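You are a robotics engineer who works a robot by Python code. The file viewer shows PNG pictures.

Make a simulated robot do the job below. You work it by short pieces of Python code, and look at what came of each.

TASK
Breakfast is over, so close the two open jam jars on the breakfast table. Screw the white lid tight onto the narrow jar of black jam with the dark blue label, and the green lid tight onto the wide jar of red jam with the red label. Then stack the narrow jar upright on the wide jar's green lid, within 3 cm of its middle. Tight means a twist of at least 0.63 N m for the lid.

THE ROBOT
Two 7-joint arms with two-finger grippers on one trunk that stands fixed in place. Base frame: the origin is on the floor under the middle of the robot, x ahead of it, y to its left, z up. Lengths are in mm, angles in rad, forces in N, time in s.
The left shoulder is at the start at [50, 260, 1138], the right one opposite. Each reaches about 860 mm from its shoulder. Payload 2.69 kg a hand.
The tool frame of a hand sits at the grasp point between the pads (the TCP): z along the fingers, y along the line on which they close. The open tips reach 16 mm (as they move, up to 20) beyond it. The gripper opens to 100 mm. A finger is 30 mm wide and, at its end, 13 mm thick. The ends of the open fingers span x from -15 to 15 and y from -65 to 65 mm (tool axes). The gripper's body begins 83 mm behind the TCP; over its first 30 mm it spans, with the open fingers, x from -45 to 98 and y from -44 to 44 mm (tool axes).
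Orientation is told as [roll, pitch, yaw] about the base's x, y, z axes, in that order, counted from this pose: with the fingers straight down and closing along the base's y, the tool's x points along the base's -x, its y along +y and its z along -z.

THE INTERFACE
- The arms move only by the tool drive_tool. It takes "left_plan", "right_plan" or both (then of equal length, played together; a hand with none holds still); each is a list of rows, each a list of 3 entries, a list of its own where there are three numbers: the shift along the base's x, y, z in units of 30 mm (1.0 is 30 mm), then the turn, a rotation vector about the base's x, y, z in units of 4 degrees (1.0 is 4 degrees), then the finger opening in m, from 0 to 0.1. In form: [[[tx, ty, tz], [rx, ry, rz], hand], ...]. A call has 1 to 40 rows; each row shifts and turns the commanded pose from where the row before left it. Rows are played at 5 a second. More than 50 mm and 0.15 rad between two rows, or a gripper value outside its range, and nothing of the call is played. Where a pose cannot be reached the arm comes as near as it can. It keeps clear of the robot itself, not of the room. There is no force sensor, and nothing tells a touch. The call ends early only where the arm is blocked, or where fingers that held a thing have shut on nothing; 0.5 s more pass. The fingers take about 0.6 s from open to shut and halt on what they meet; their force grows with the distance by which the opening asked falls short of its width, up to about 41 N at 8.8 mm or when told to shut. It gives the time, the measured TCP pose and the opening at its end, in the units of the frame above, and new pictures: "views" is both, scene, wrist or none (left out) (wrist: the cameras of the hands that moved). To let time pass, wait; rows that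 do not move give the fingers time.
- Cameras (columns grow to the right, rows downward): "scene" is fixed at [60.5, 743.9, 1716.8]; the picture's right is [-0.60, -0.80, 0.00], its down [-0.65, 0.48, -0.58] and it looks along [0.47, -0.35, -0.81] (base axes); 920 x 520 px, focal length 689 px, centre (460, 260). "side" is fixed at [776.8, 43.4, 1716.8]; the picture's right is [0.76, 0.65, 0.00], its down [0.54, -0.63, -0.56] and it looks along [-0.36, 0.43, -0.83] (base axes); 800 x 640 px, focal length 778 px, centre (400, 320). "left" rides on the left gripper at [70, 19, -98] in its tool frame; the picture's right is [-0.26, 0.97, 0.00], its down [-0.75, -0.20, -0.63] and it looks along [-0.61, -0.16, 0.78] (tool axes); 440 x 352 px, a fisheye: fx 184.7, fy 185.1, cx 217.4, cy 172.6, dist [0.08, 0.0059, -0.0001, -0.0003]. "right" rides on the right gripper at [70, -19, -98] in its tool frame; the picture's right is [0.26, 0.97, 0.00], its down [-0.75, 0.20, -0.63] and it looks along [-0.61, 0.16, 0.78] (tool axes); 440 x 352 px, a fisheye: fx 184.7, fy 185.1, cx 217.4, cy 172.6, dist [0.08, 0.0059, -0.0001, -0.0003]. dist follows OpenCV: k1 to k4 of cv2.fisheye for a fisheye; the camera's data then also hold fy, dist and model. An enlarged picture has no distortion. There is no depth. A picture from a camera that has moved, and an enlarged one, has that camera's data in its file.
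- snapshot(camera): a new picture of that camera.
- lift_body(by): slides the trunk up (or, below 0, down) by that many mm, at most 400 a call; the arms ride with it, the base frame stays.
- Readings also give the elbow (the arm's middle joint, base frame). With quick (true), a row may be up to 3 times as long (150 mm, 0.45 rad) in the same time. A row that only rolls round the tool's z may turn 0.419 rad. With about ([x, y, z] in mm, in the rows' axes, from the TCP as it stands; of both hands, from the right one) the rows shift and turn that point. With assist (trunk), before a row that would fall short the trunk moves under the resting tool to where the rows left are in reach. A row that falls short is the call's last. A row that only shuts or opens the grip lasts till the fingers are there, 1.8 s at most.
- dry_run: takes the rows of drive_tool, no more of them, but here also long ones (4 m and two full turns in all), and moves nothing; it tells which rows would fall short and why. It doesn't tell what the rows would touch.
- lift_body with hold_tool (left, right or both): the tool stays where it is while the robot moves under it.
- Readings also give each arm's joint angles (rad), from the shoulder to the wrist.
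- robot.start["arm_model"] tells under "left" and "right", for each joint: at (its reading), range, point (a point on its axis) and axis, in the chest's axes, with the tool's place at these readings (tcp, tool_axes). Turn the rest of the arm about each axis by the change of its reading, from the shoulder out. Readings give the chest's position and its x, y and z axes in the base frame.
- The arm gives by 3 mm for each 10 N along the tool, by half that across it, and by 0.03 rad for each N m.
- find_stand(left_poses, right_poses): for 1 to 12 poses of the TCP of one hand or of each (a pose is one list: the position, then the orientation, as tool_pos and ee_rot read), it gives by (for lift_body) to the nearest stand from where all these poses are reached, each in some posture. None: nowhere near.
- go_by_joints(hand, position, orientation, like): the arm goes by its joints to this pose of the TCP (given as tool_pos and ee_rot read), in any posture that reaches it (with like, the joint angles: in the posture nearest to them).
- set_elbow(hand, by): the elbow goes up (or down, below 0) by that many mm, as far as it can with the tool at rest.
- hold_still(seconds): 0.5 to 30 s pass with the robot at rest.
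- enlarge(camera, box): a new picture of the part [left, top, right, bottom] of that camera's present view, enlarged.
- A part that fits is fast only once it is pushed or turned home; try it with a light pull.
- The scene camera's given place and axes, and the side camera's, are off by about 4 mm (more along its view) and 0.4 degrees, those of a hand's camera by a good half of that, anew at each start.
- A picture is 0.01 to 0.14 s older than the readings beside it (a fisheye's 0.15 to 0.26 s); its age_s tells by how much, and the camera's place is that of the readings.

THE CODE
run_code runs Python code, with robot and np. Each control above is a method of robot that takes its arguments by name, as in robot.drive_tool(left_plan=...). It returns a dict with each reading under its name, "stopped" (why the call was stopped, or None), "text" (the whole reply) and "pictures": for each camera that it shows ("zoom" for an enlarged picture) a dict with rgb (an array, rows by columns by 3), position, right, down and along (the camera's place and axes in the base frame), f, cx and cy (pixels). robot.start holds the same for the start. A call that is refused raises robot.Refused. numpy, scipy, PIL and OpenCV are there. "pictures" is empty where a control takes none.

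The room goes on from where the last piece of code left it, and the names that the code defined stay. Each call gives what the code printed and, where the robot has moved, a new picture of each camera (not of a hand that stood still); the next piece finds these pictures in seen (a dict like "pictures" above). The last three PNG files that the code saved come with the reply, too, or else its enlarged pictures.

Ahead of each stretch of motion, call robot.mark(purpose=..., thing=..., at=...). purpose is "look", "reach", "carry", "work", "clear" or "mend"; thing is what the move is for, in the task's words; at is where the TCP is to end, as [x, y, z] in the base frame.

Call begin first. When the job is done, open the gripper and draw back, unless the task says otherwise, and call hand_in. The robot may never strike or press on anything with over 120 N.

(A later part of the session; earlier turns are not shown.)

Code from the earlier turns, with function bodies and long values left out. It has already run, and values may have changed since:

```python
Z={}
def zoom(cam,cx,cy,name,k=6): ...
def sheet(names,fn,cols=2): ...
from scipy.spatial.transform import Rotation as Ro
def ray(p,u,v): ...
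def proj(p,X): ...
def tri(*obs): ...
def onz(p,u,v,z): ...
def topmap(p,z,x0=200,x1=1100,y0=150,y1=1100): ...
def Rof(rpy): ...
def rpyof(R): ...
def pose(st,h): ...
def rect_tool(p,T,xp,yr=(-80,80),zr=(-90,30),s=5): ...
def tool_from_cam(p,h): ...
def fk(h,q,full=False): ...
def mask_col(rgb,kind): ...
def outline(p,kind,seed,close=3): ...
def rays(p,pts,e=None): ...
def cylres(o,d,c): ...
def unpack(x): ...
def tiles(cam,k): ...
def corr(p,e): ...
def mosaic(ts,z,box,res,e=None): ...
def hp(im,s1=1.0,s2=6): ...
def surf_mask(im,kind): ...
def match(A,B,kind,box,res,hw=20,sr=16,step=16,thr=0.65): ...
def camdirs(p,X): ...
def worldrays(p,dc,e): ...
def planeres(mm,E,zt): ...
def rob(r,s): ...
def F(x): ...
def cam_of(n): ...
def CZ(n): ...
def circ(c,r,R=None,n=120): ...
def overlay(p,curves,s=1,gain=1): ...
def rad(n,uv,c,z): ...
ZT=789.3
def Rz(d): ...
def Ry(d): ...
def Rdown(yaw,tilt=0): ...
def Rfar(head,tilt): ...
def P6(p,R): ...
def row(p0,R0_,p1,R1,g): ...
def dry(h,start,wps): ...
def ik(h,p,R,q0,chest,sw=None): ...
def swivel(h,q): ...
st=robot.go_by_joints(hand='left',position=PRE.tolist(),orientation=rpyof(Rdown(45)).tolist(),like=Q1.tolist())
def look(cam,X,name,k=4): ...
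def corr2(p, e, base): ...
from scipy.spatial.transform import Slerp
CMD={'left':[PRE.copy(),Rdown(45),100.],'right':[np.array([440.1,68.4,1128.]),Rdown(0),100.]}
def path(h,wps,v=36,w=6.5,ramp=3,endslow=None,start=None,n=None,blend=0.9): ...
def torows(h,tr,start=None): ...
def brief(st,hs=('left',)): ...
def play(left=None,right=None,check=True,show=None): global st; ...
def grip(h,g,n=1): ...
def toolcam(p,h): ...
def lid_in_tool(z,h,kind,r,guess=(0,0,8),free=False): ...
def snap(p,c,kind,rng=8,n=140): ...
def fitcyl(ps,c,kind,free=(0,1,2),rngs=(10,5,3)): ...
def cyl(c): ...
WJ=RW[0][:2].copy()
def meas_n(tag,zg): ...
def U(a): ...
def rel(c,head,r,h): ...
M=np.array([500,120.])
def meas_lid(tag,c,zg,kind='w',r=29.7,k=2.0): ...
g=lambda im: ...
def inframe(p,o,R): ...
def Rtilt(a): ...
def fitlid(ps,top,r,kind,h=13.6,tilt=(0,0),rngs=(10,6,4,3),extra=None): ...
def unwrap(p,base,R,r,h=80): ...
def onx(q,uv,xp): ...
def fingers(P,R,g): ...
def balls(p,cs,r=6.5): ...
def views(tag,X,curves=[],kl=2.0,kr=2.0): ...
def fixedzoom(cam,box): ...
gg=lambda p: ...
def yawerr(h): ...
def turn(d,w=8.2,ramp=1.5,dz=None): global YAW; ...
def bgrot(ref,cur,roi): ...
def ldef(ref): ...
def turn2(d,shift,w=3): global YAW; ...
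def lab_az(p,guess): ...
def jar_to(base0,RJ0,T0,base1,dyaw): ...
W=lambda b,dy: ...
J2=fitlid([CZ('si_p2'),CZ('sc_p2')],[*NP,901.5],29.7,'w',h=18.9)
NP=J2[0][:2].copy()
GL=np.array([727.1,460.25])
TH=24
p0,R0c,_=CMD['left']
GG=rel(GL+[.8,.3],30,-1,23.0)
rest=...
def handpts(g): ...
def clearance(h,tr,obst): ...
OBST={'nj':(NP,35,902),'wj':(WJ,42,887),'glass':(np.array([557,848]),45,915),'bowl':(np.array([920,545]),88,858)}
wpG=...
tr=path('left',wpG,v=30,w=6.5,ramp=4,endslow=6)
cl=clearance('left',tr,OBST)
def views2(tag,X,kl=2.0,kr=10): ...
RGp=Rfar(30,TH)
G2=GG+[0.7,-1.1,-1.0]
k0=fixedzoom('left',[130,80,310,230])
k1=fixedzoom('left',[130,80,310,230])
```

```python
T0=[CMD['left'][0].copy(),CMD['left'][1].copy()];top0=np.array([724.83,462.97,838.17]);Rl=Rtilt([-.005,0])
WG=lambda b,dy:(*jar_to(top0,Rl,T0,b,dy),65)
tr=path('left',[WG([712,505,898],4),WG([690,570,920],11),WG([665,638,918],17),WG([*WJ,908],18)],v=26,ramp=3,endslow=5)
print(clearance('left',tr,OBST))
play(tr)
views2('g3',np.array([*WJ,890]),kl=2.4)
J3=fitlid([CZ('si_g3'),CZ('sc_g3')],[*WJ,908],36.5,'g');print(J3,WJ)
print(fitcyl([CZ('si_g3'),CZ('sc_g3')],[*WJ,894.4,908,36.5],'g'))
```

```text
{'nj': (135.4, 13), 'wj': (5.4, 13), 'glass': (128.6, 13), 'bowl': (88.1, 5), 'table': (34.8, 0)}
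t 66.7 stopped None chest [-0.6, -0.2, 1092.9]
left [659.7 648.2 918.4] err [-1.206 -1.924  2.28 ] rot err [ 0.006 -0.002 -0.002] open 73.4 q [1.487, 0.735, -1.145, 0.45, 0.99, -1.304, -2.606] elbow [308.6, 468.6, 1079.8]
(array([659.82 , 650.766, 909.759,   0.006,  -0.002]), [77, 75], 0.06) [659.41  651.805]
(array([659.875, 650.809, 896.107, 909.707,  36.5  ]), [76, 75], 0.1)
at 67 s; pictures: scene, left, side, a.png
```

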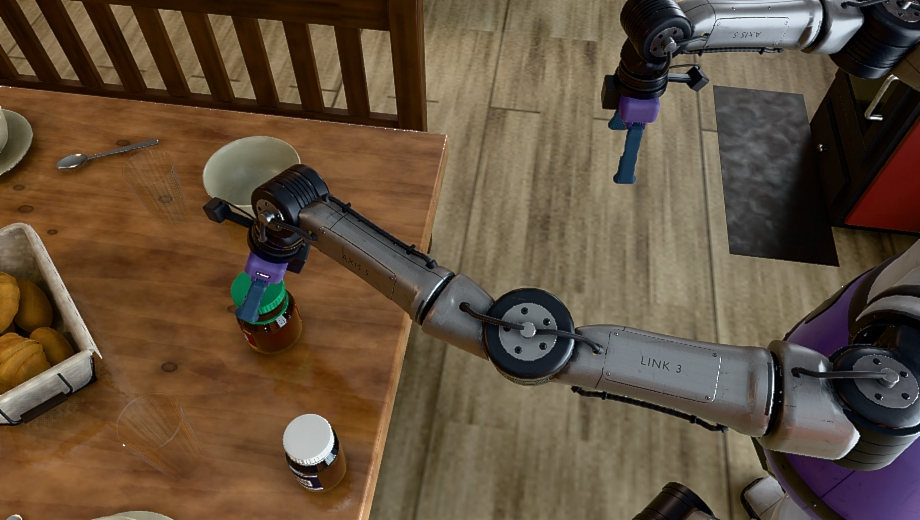

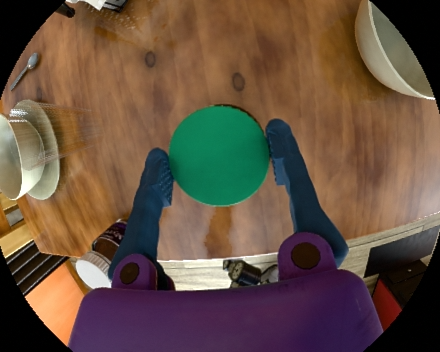

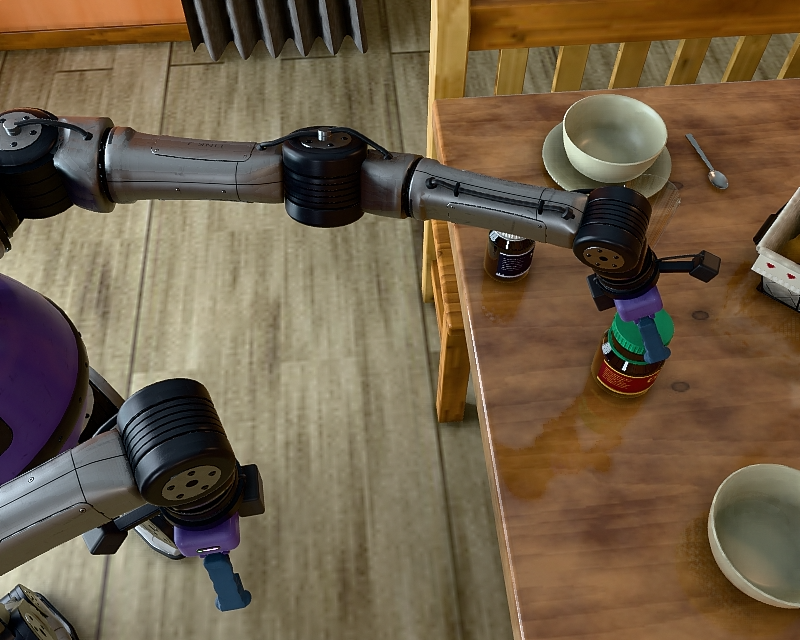

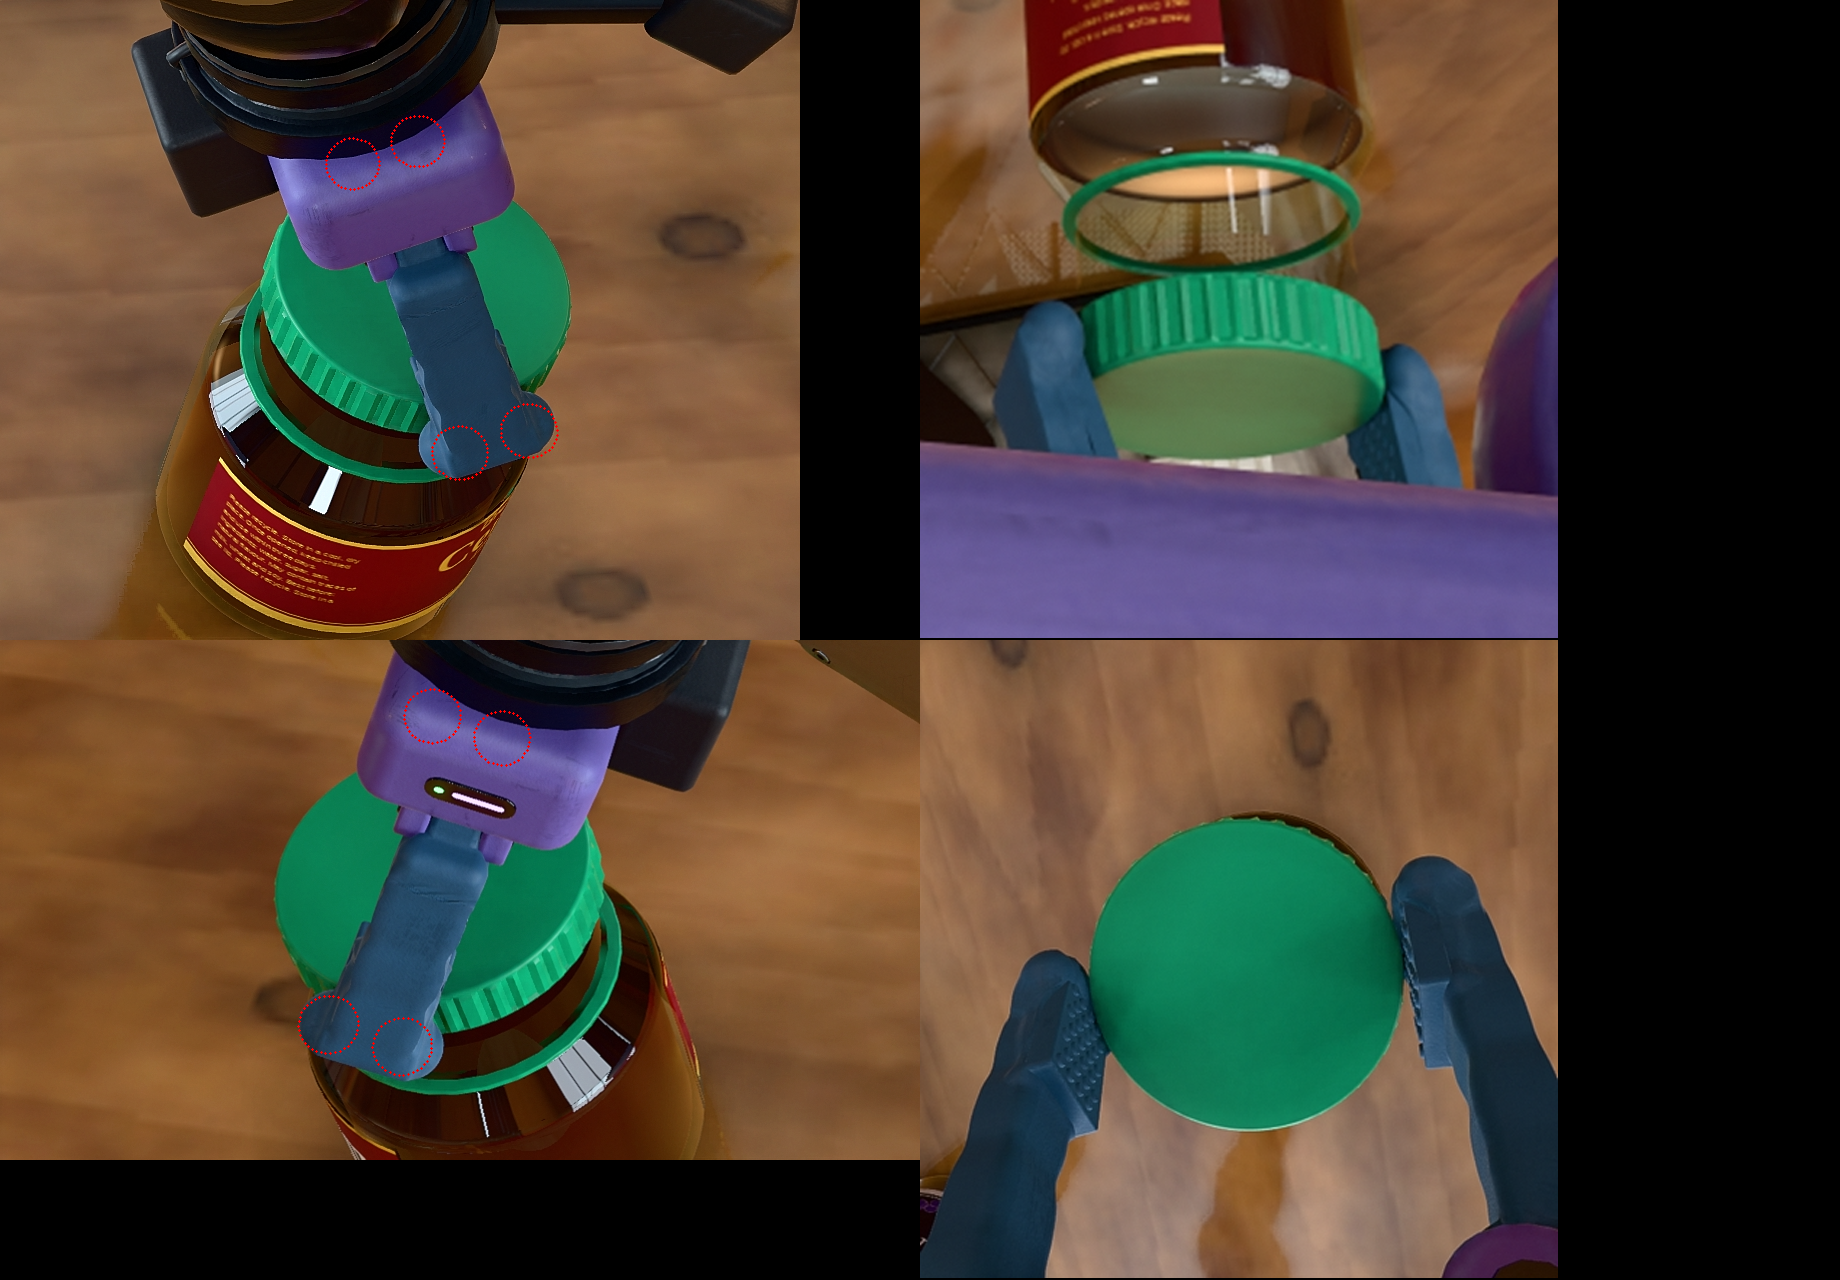

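```python
T0=[CMD['left'][0].copy(),CMD['left'][1].copy()];top0=J3[0][:3].copy();Rl=Rtilt([.003,-.001])
play(path('left',[WG([*WJ,903],0),WG([*WJ,890.5],0)],v=5,ramp=2,endslow=2))
views2('g4',np.array([*WJ,880]),kl=2.4)
for h in(20.5,21.6,22.6):print(h,fitlid([CZ('si_g4'),CZ('sc_g4')],[*WJ,892],36.5,'g',h=h))
```

```text
t 68.2 stopped None chest [-1.2, 1.1, 1092.6]
left [660.2 650.3 901.5] err [-0.303 -0.882  4.639] rot err [ 0.005 -0.004 -0.003] open 73.4 q [1.459, 0.726, -1.133, 0.424, 0.995, -1.272, -2.618] elbow [309.2, 462.0, 1069.7]
20.5 (array([658.985, 651.528, 891.642,   0.022,  -0.029]), [78, 79], 0.08)
21.6 (array([659.207, 651.743, 892.309,   0.003,  -0.003]), [77, 77], 0.07)
22.6 (array([659.426, 651.994, 892.911,  -0.017,   0.019]), [77, 77], 0.12)
at 68 s; pictures: scene, left, side, a.png
```

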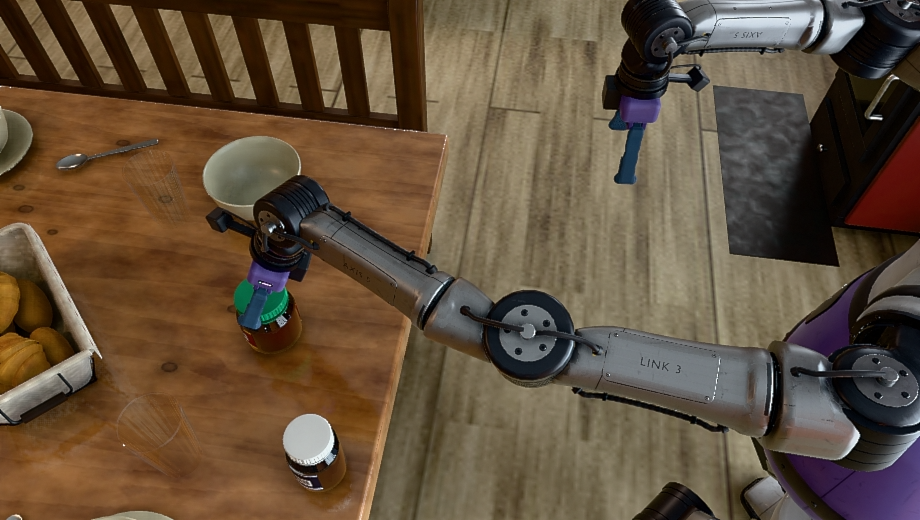

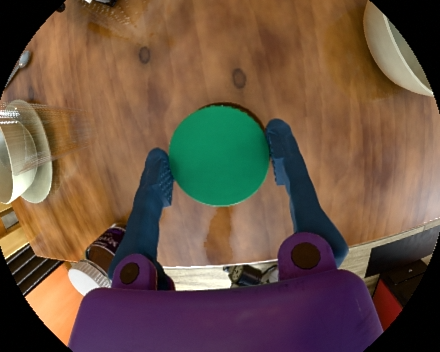

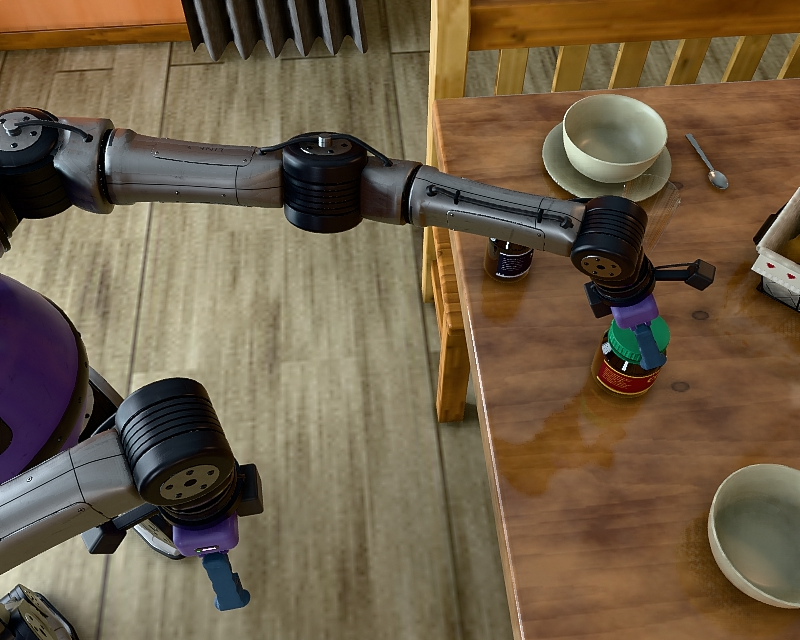

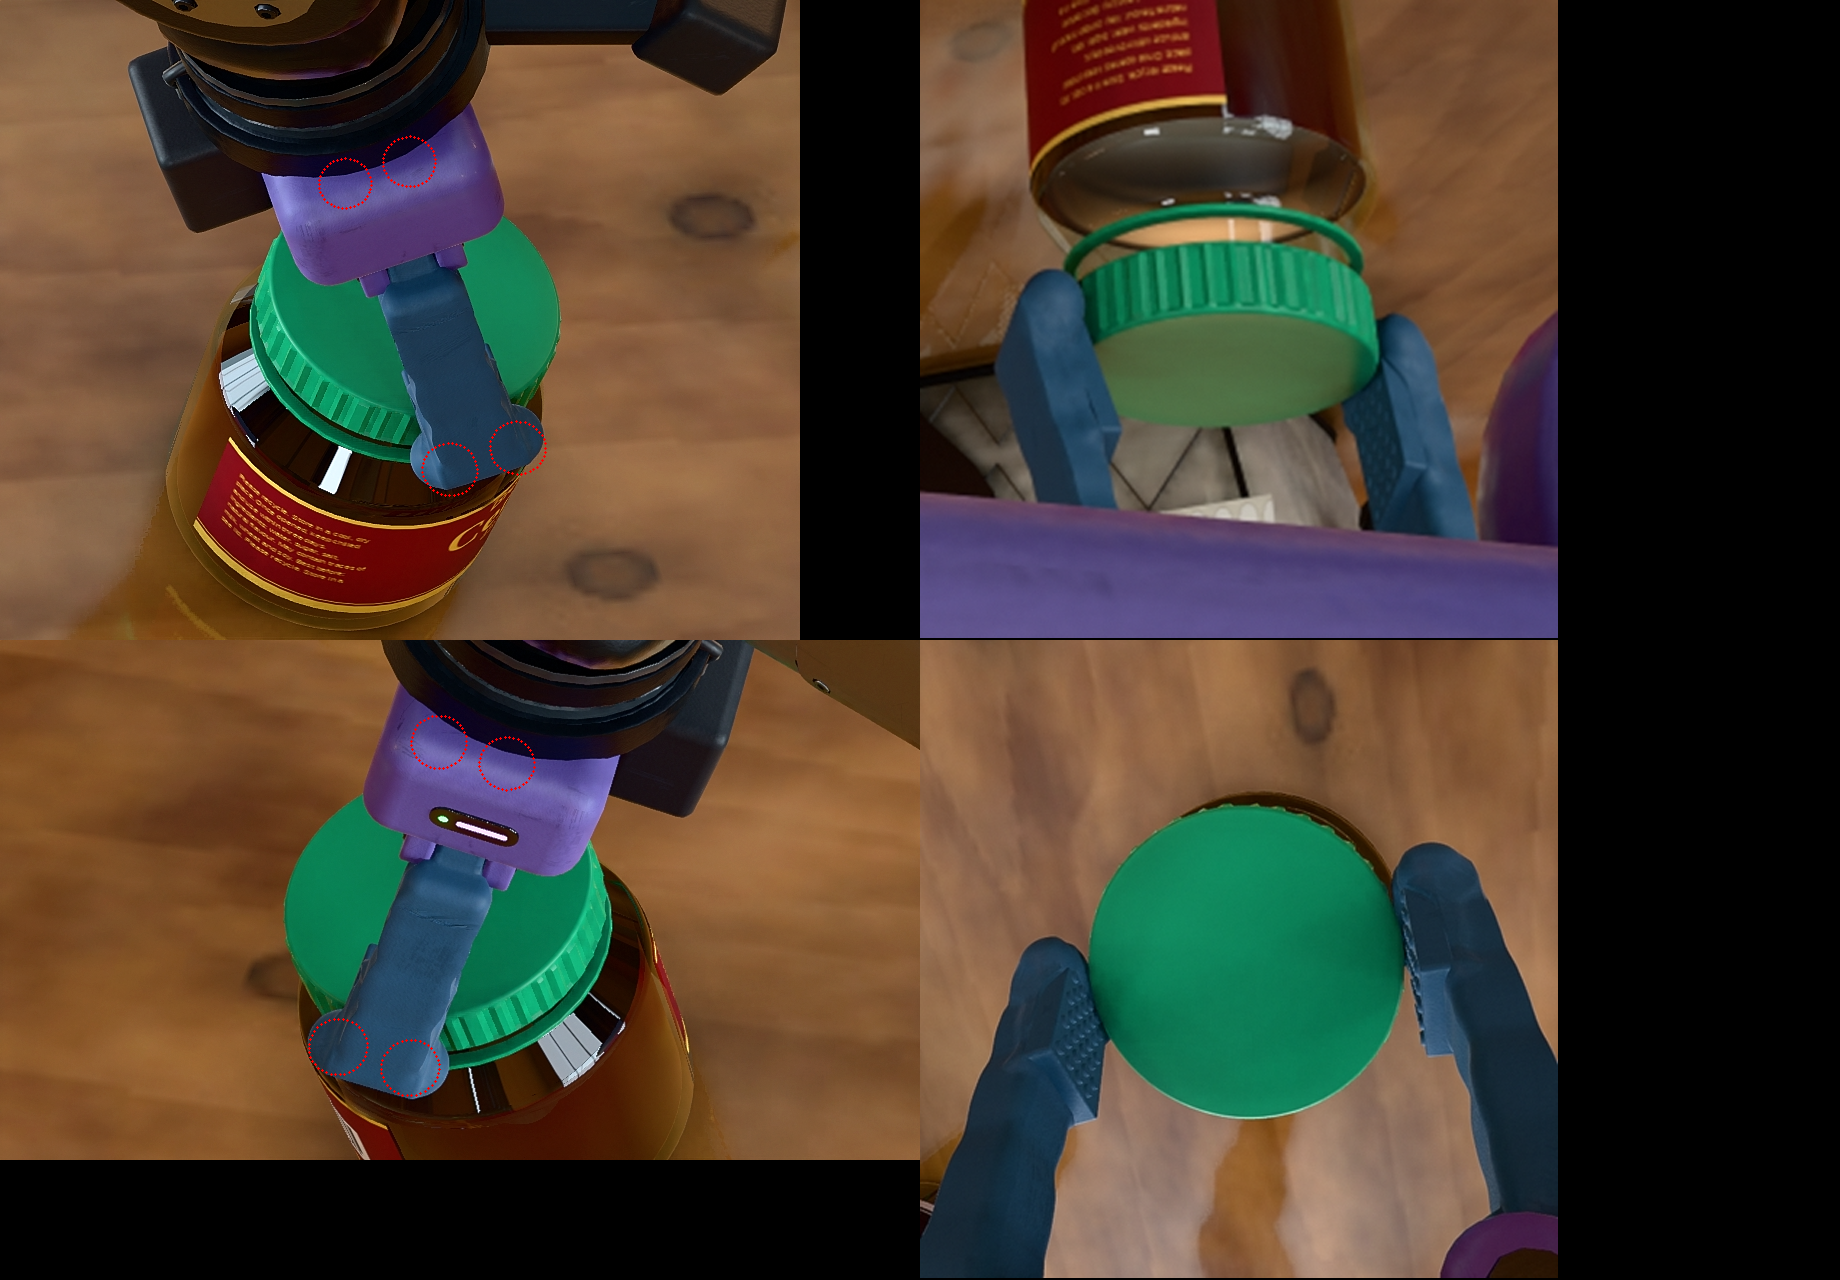

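```python
w1=WG([*WJ,891.0],-15)
robot.mark(purpose='work',thing='green lid',at=[float(v) for v in w1[0]])
t1=path('left',[w1],w=4,ramp=1.5)
o_=[(w1[0]+[0,0,1],w1[1],65),(w1[0]+[0,0,1],w1[1],100)]
HW=33
t2=path('left',[(rel(WJ,HW,-28,110),Rfar(HW,38),100),(rel(WJ,HW,-50,82),Rfar(HW,62),100),(rel(WJ,HW,-42,45),Rfar(HW,80),100)],w=6.5,v=25,start=o_[1],endslow=4)
cl=clearance('left',t1+o_+t2,{'nj':OBST['nj'],'wjbody':(WJ,42,857)});print(cl)
assert cl['wjbody'][0]>8 and cl['table'][0]>8
play(t1)
robot.mark(purpose='reach',thing='wide jar',at=[float(v) for v in rel(WJ,HW,1,41)])
play(o_+t2)
views2('w1',np.array([*WJ,850])-15*U(HW),kl=2.0)
J4=fitlid([CZ('si_w1'),CZ('sc_w1')],[*WJ,892],36.5,'g',h=21.6);print(J4)
```

```text
{'nj': (87.2, 13), 'wjbody': (16.2, 0), 'table': (15.4, 20)}
t 69.6 stopped None chest [-0.9, 1.2, 1092.6]
left [659.9 650.4 901.3] err [-0.404 -0.521  3.939] rot err [ 0.006 -0.005  0.005] open 73.4 q [1.424, 0.791, -1.082, 0.503, 1.072, -1.25, -2.88] elbow [291.0, 482.1, 1069.7]
t 73.2 stopped None chest [0.1, -0.3, 1093.8]
left [623.3 627.  835.1] err [-0.886 -1.93   0.8  ] rot err [-0.005 -0.003 -0.001] open 99.9 q [0.738, 1.15, -1.101, 1.37, -0.384, -0.757, -1.223] elbow [160.5, 555.2, 988.1]
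(array([659.287, 651.559, 892.209,   0.002,  -0.002]), [141, 141], 0.07)
at 73 s; pictures: scene, left, side, a.png
```

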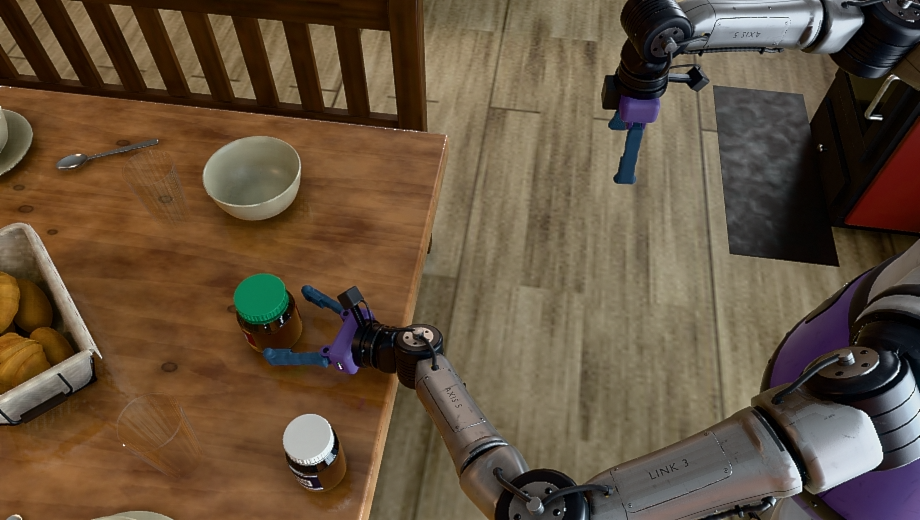

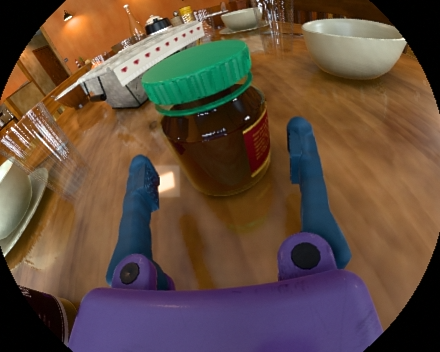

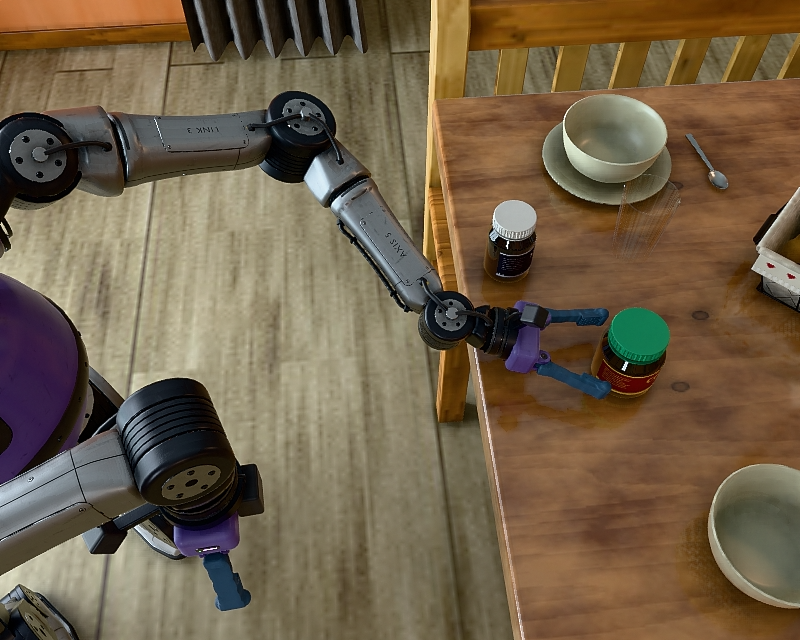

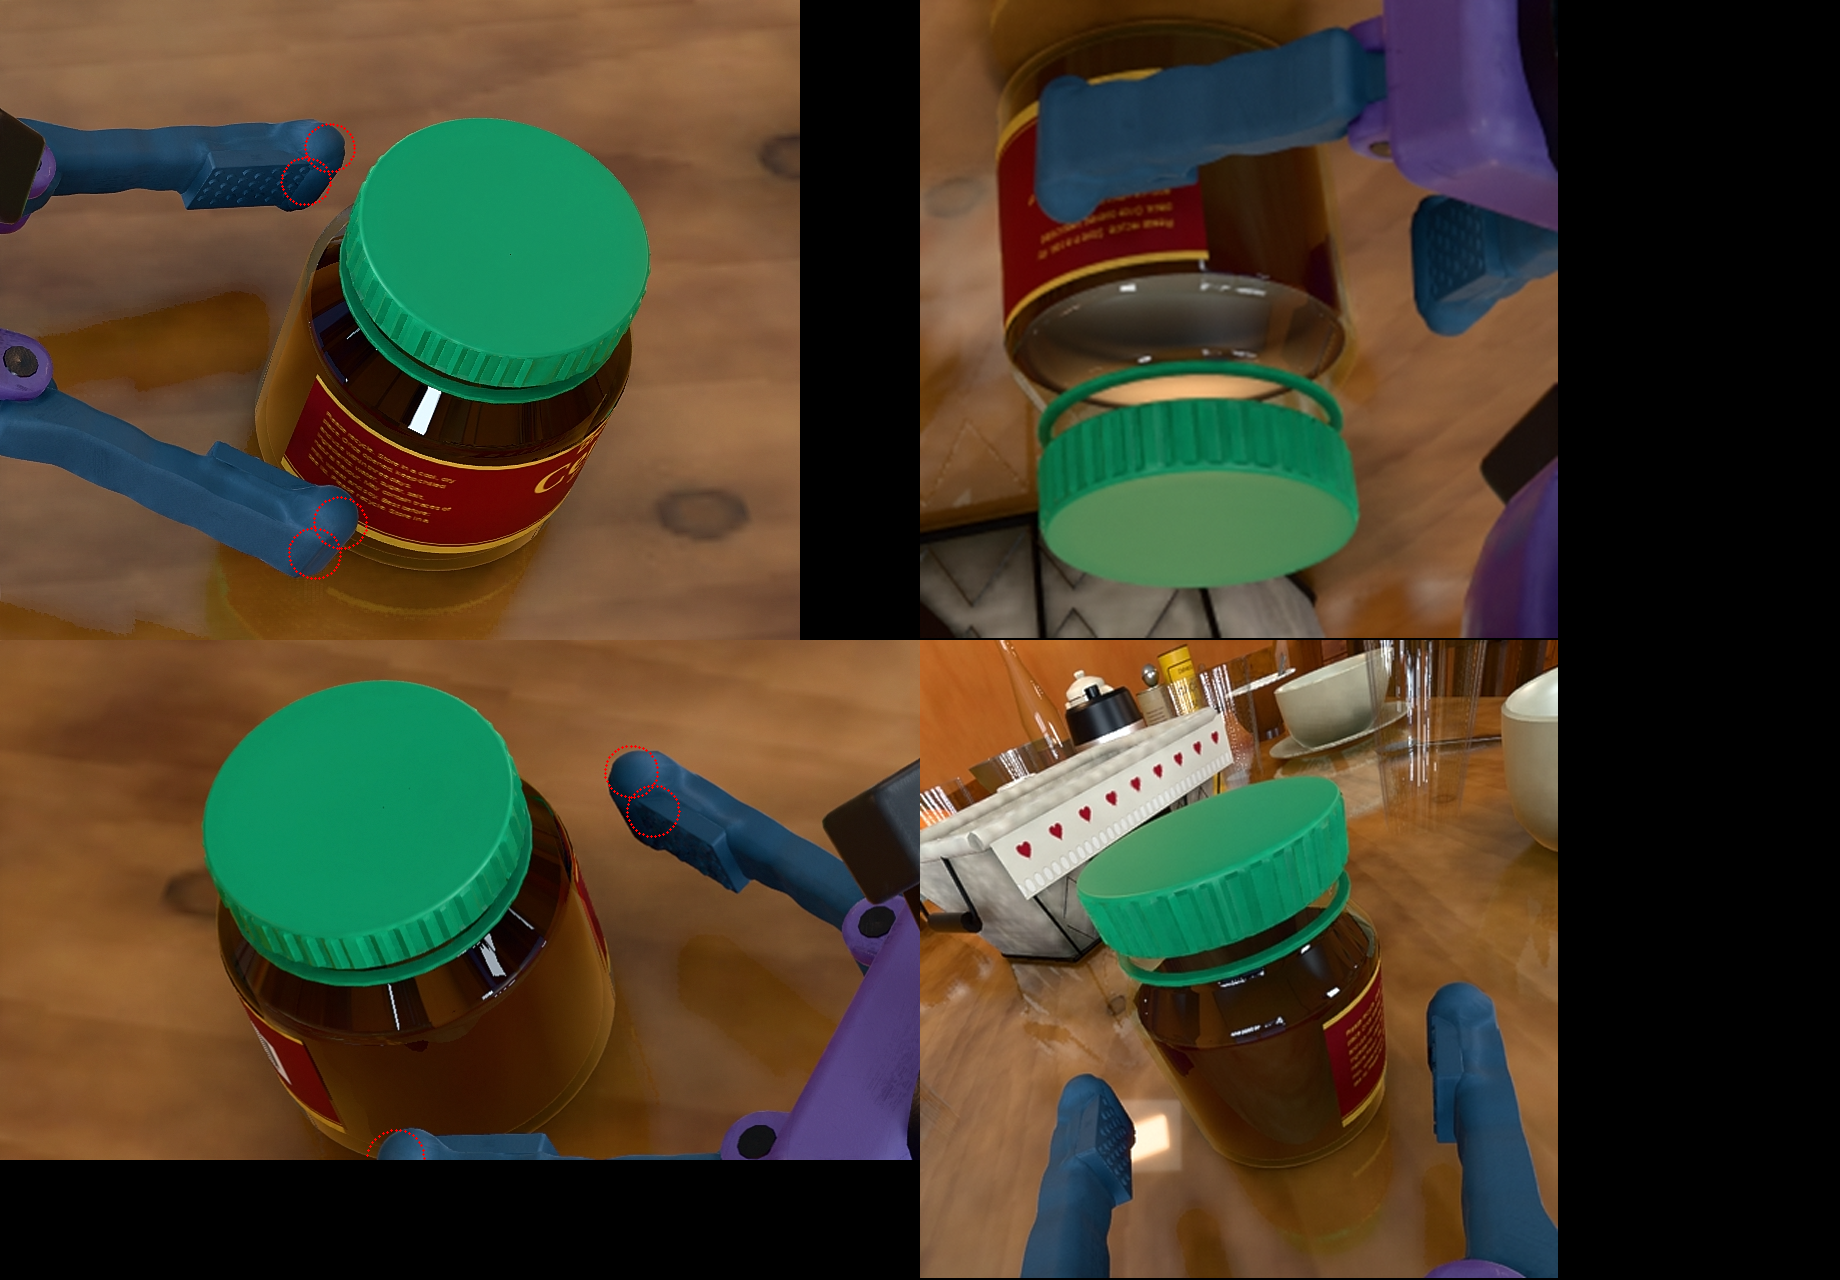

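```python
WJ0=WJ.copy();GW=rel(J4[0][:2],HW,3,40.5);RW_=Rfar(HW,80)
play(path('left',[(GW,RW_,100)],v=14,ramp=2)+[(GW,RW_,0)]*3)
k0=fixedzoom('left',[100,20,310,250])
assert 80<st['left_opening']<92
MW=rel(M,-30,2,72)
robot.mark(purpose='carry',thing='wide jar',at=[float(v) for v in MW])
play(path('left',[(GW+[0,0,30],RW_,0)],v=9,ramp=2))
k1=fixedzoom('left',[100,20,310,250])
views2('w2',np.array([*WJ,880]),kl=2.0)
J4=fitlid([CZ('si_w2'),CZ('sc_w2')],[*WJ,921],36.5,'g',h=21.6);print(J4)
sheet([k0['rgb'],k1['rgb'],np.clip(128+2*(k1['rgb'].astype(int)-k0['rgb']),0,255).astype(np.uint8)],'b.png',3)
```

```text
t 75.6 stopped None chest [0.2, -0.4, 1093.8]
left [660.9 651.3 831.4] err [-0.903 -1.893  1.6  ] rot err [-0.005 -0.003 -0.001] open 88.7 q [0.813, 1.037, -1.091, 1.127, -0.414, -0.614, -1.244] elbow [190.6, 534.4, 977.2]
t 77.2 stopped None chest [0.6, 0.2, 1093.8]
left [660.5 652.  860.3] err [-1.303 -1.193  0.5  ] rot err [-0.005 -0.003 -0.001] open 88.7 q [0.852, 1.084, -1.094, 1.194, -0.319, -0.63, -1.333] elbow [185.1, 542.3, 990.7]
(array([658.821, 654.133, 920.599,   0.001,  -0.   ]), [141, 141], 0.06)
at 77 s; pictures: scene, left, side, a.png, b.png
```

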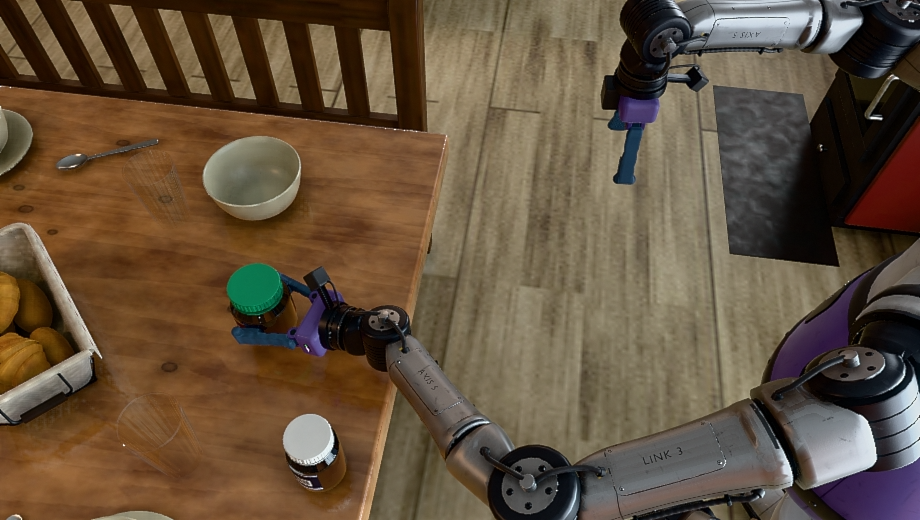

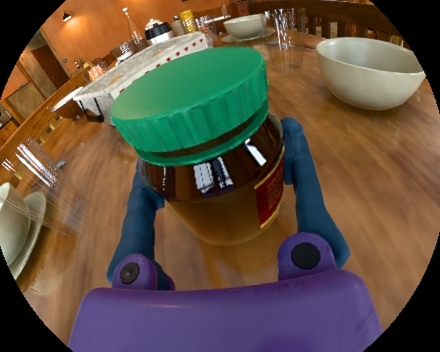

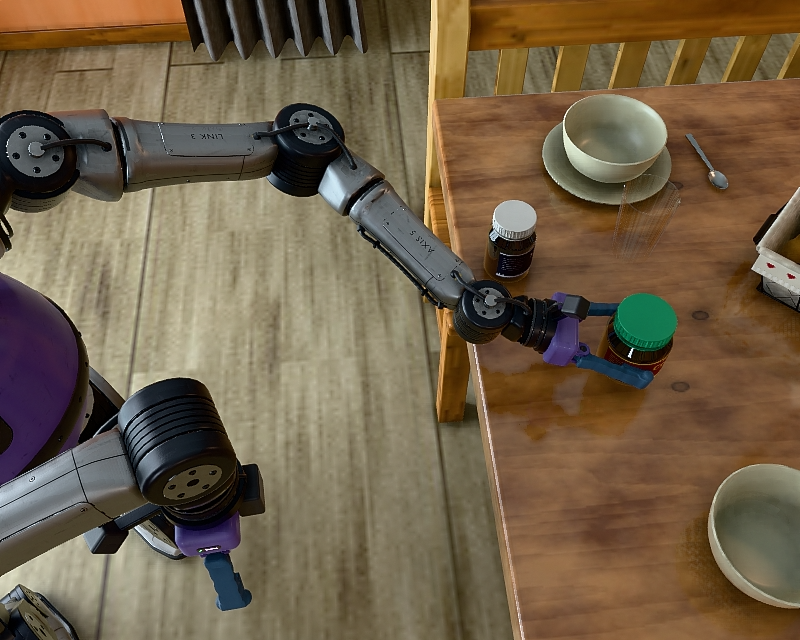

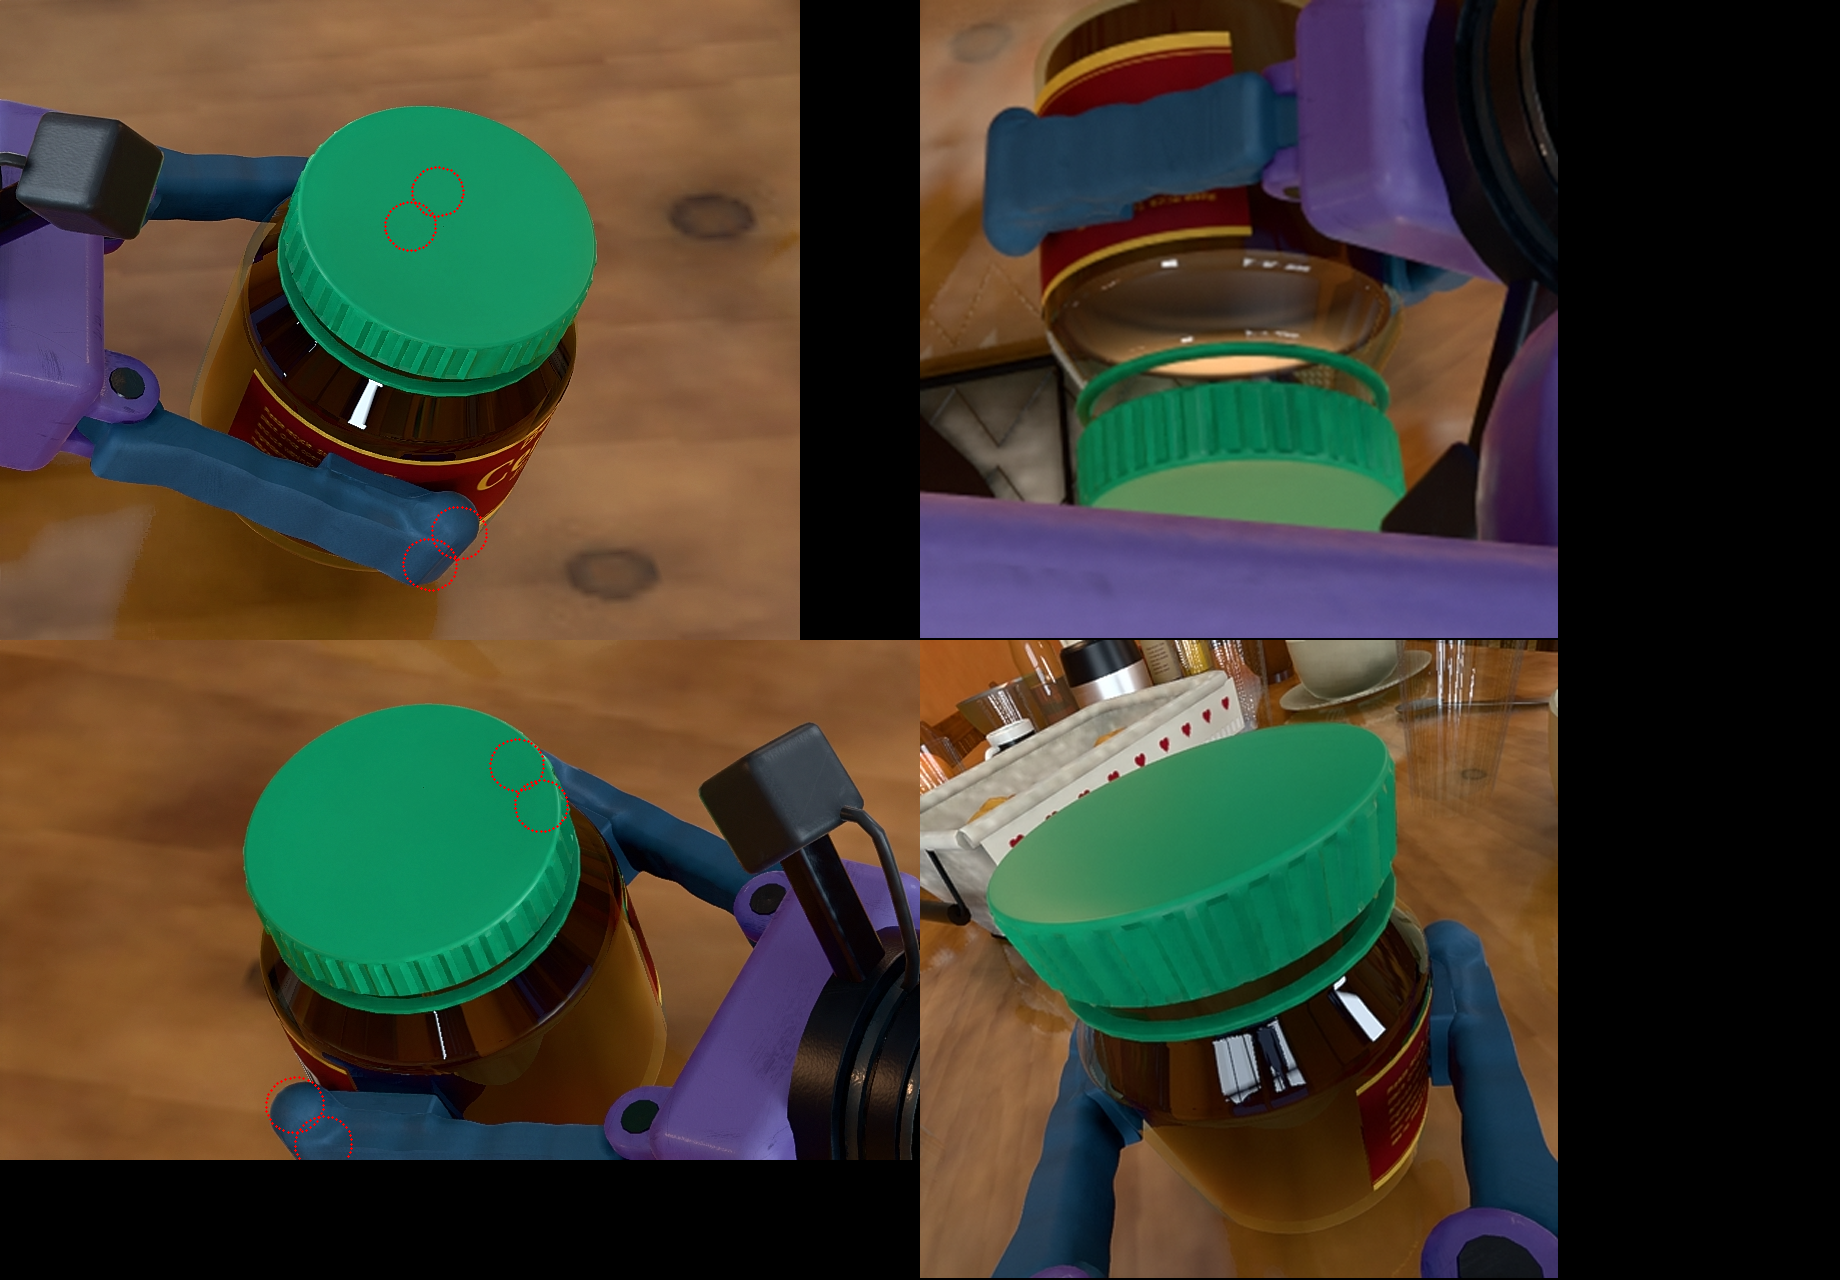

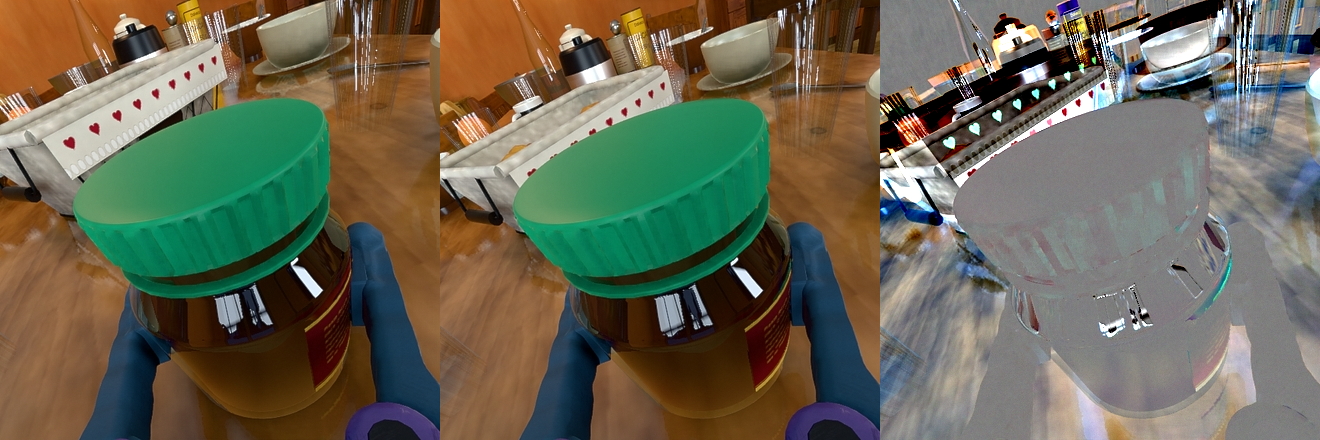

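```python
tl=path('left',[(rel([640,480],14,2,73),Rfar(14,80),0),(rel([570,280],-10,2,73),Rfar(-10,80),0),(MW,Rfar(-30,80),0)],v=27,ramp=6,endslow=6)
print(clearance('left',tl,{'nj':OBST['nj']}))
play(tl,show=('left','right'))
k2=fixedzoom('left',[100,20,310,250])
views('w3',np.array([*M,895]),kr=3)
J5=fitlid([CZ('si_w3'),CZ('sc_w3')],[*M,922],36.5,'g',h=21.6);print(J5)
print(fitcyl([toolcam(Z['r_w3'],'right')],[2,1.5,81,102.6,36.5],'g'))
sheet([k1['rgb'],k2['rgb'],np.clip(128+2*(k2['rgb'].astype(int)-k1['rgb']),0,255).astype(np.uint8)],'b.png',3)
```

```text
{'nj': (89.4, 0), 'table': (41.0, 0)}
t 82.9 stopped None chest [0.5, -0.3, 1093.3]
left [501.  118.4 861.7] err [-0.732 -0.6    0.4  ] rot err [0.002 0.003 0.002] open 88.7 q [0.763, 0.923, -1.349, 2.166, -0.473, -0.695, -1.635] elbow [199.0, 512.6, 939.3]
right [ 500.1  120.2 1004.5] err [ 0.1  0.2 -0.5] rot err [-0.004  0.001  0.003] open 94.4 q [1.792, -0.237, -1.513, 0.915, -1.403, 1.709, -2.848] elbow [358.5, -165.3, 1161.1]
(array([500.732, 119.078, 923.12 ,   0.002,   0.   ]), [87, 117], 0.07)
(array([ -0.354,   0.191,  80.219, 101.819,  36.5  ]), [140], 0.07)
at 83 s; pictures: scene, left, side, a.png, b.png
```

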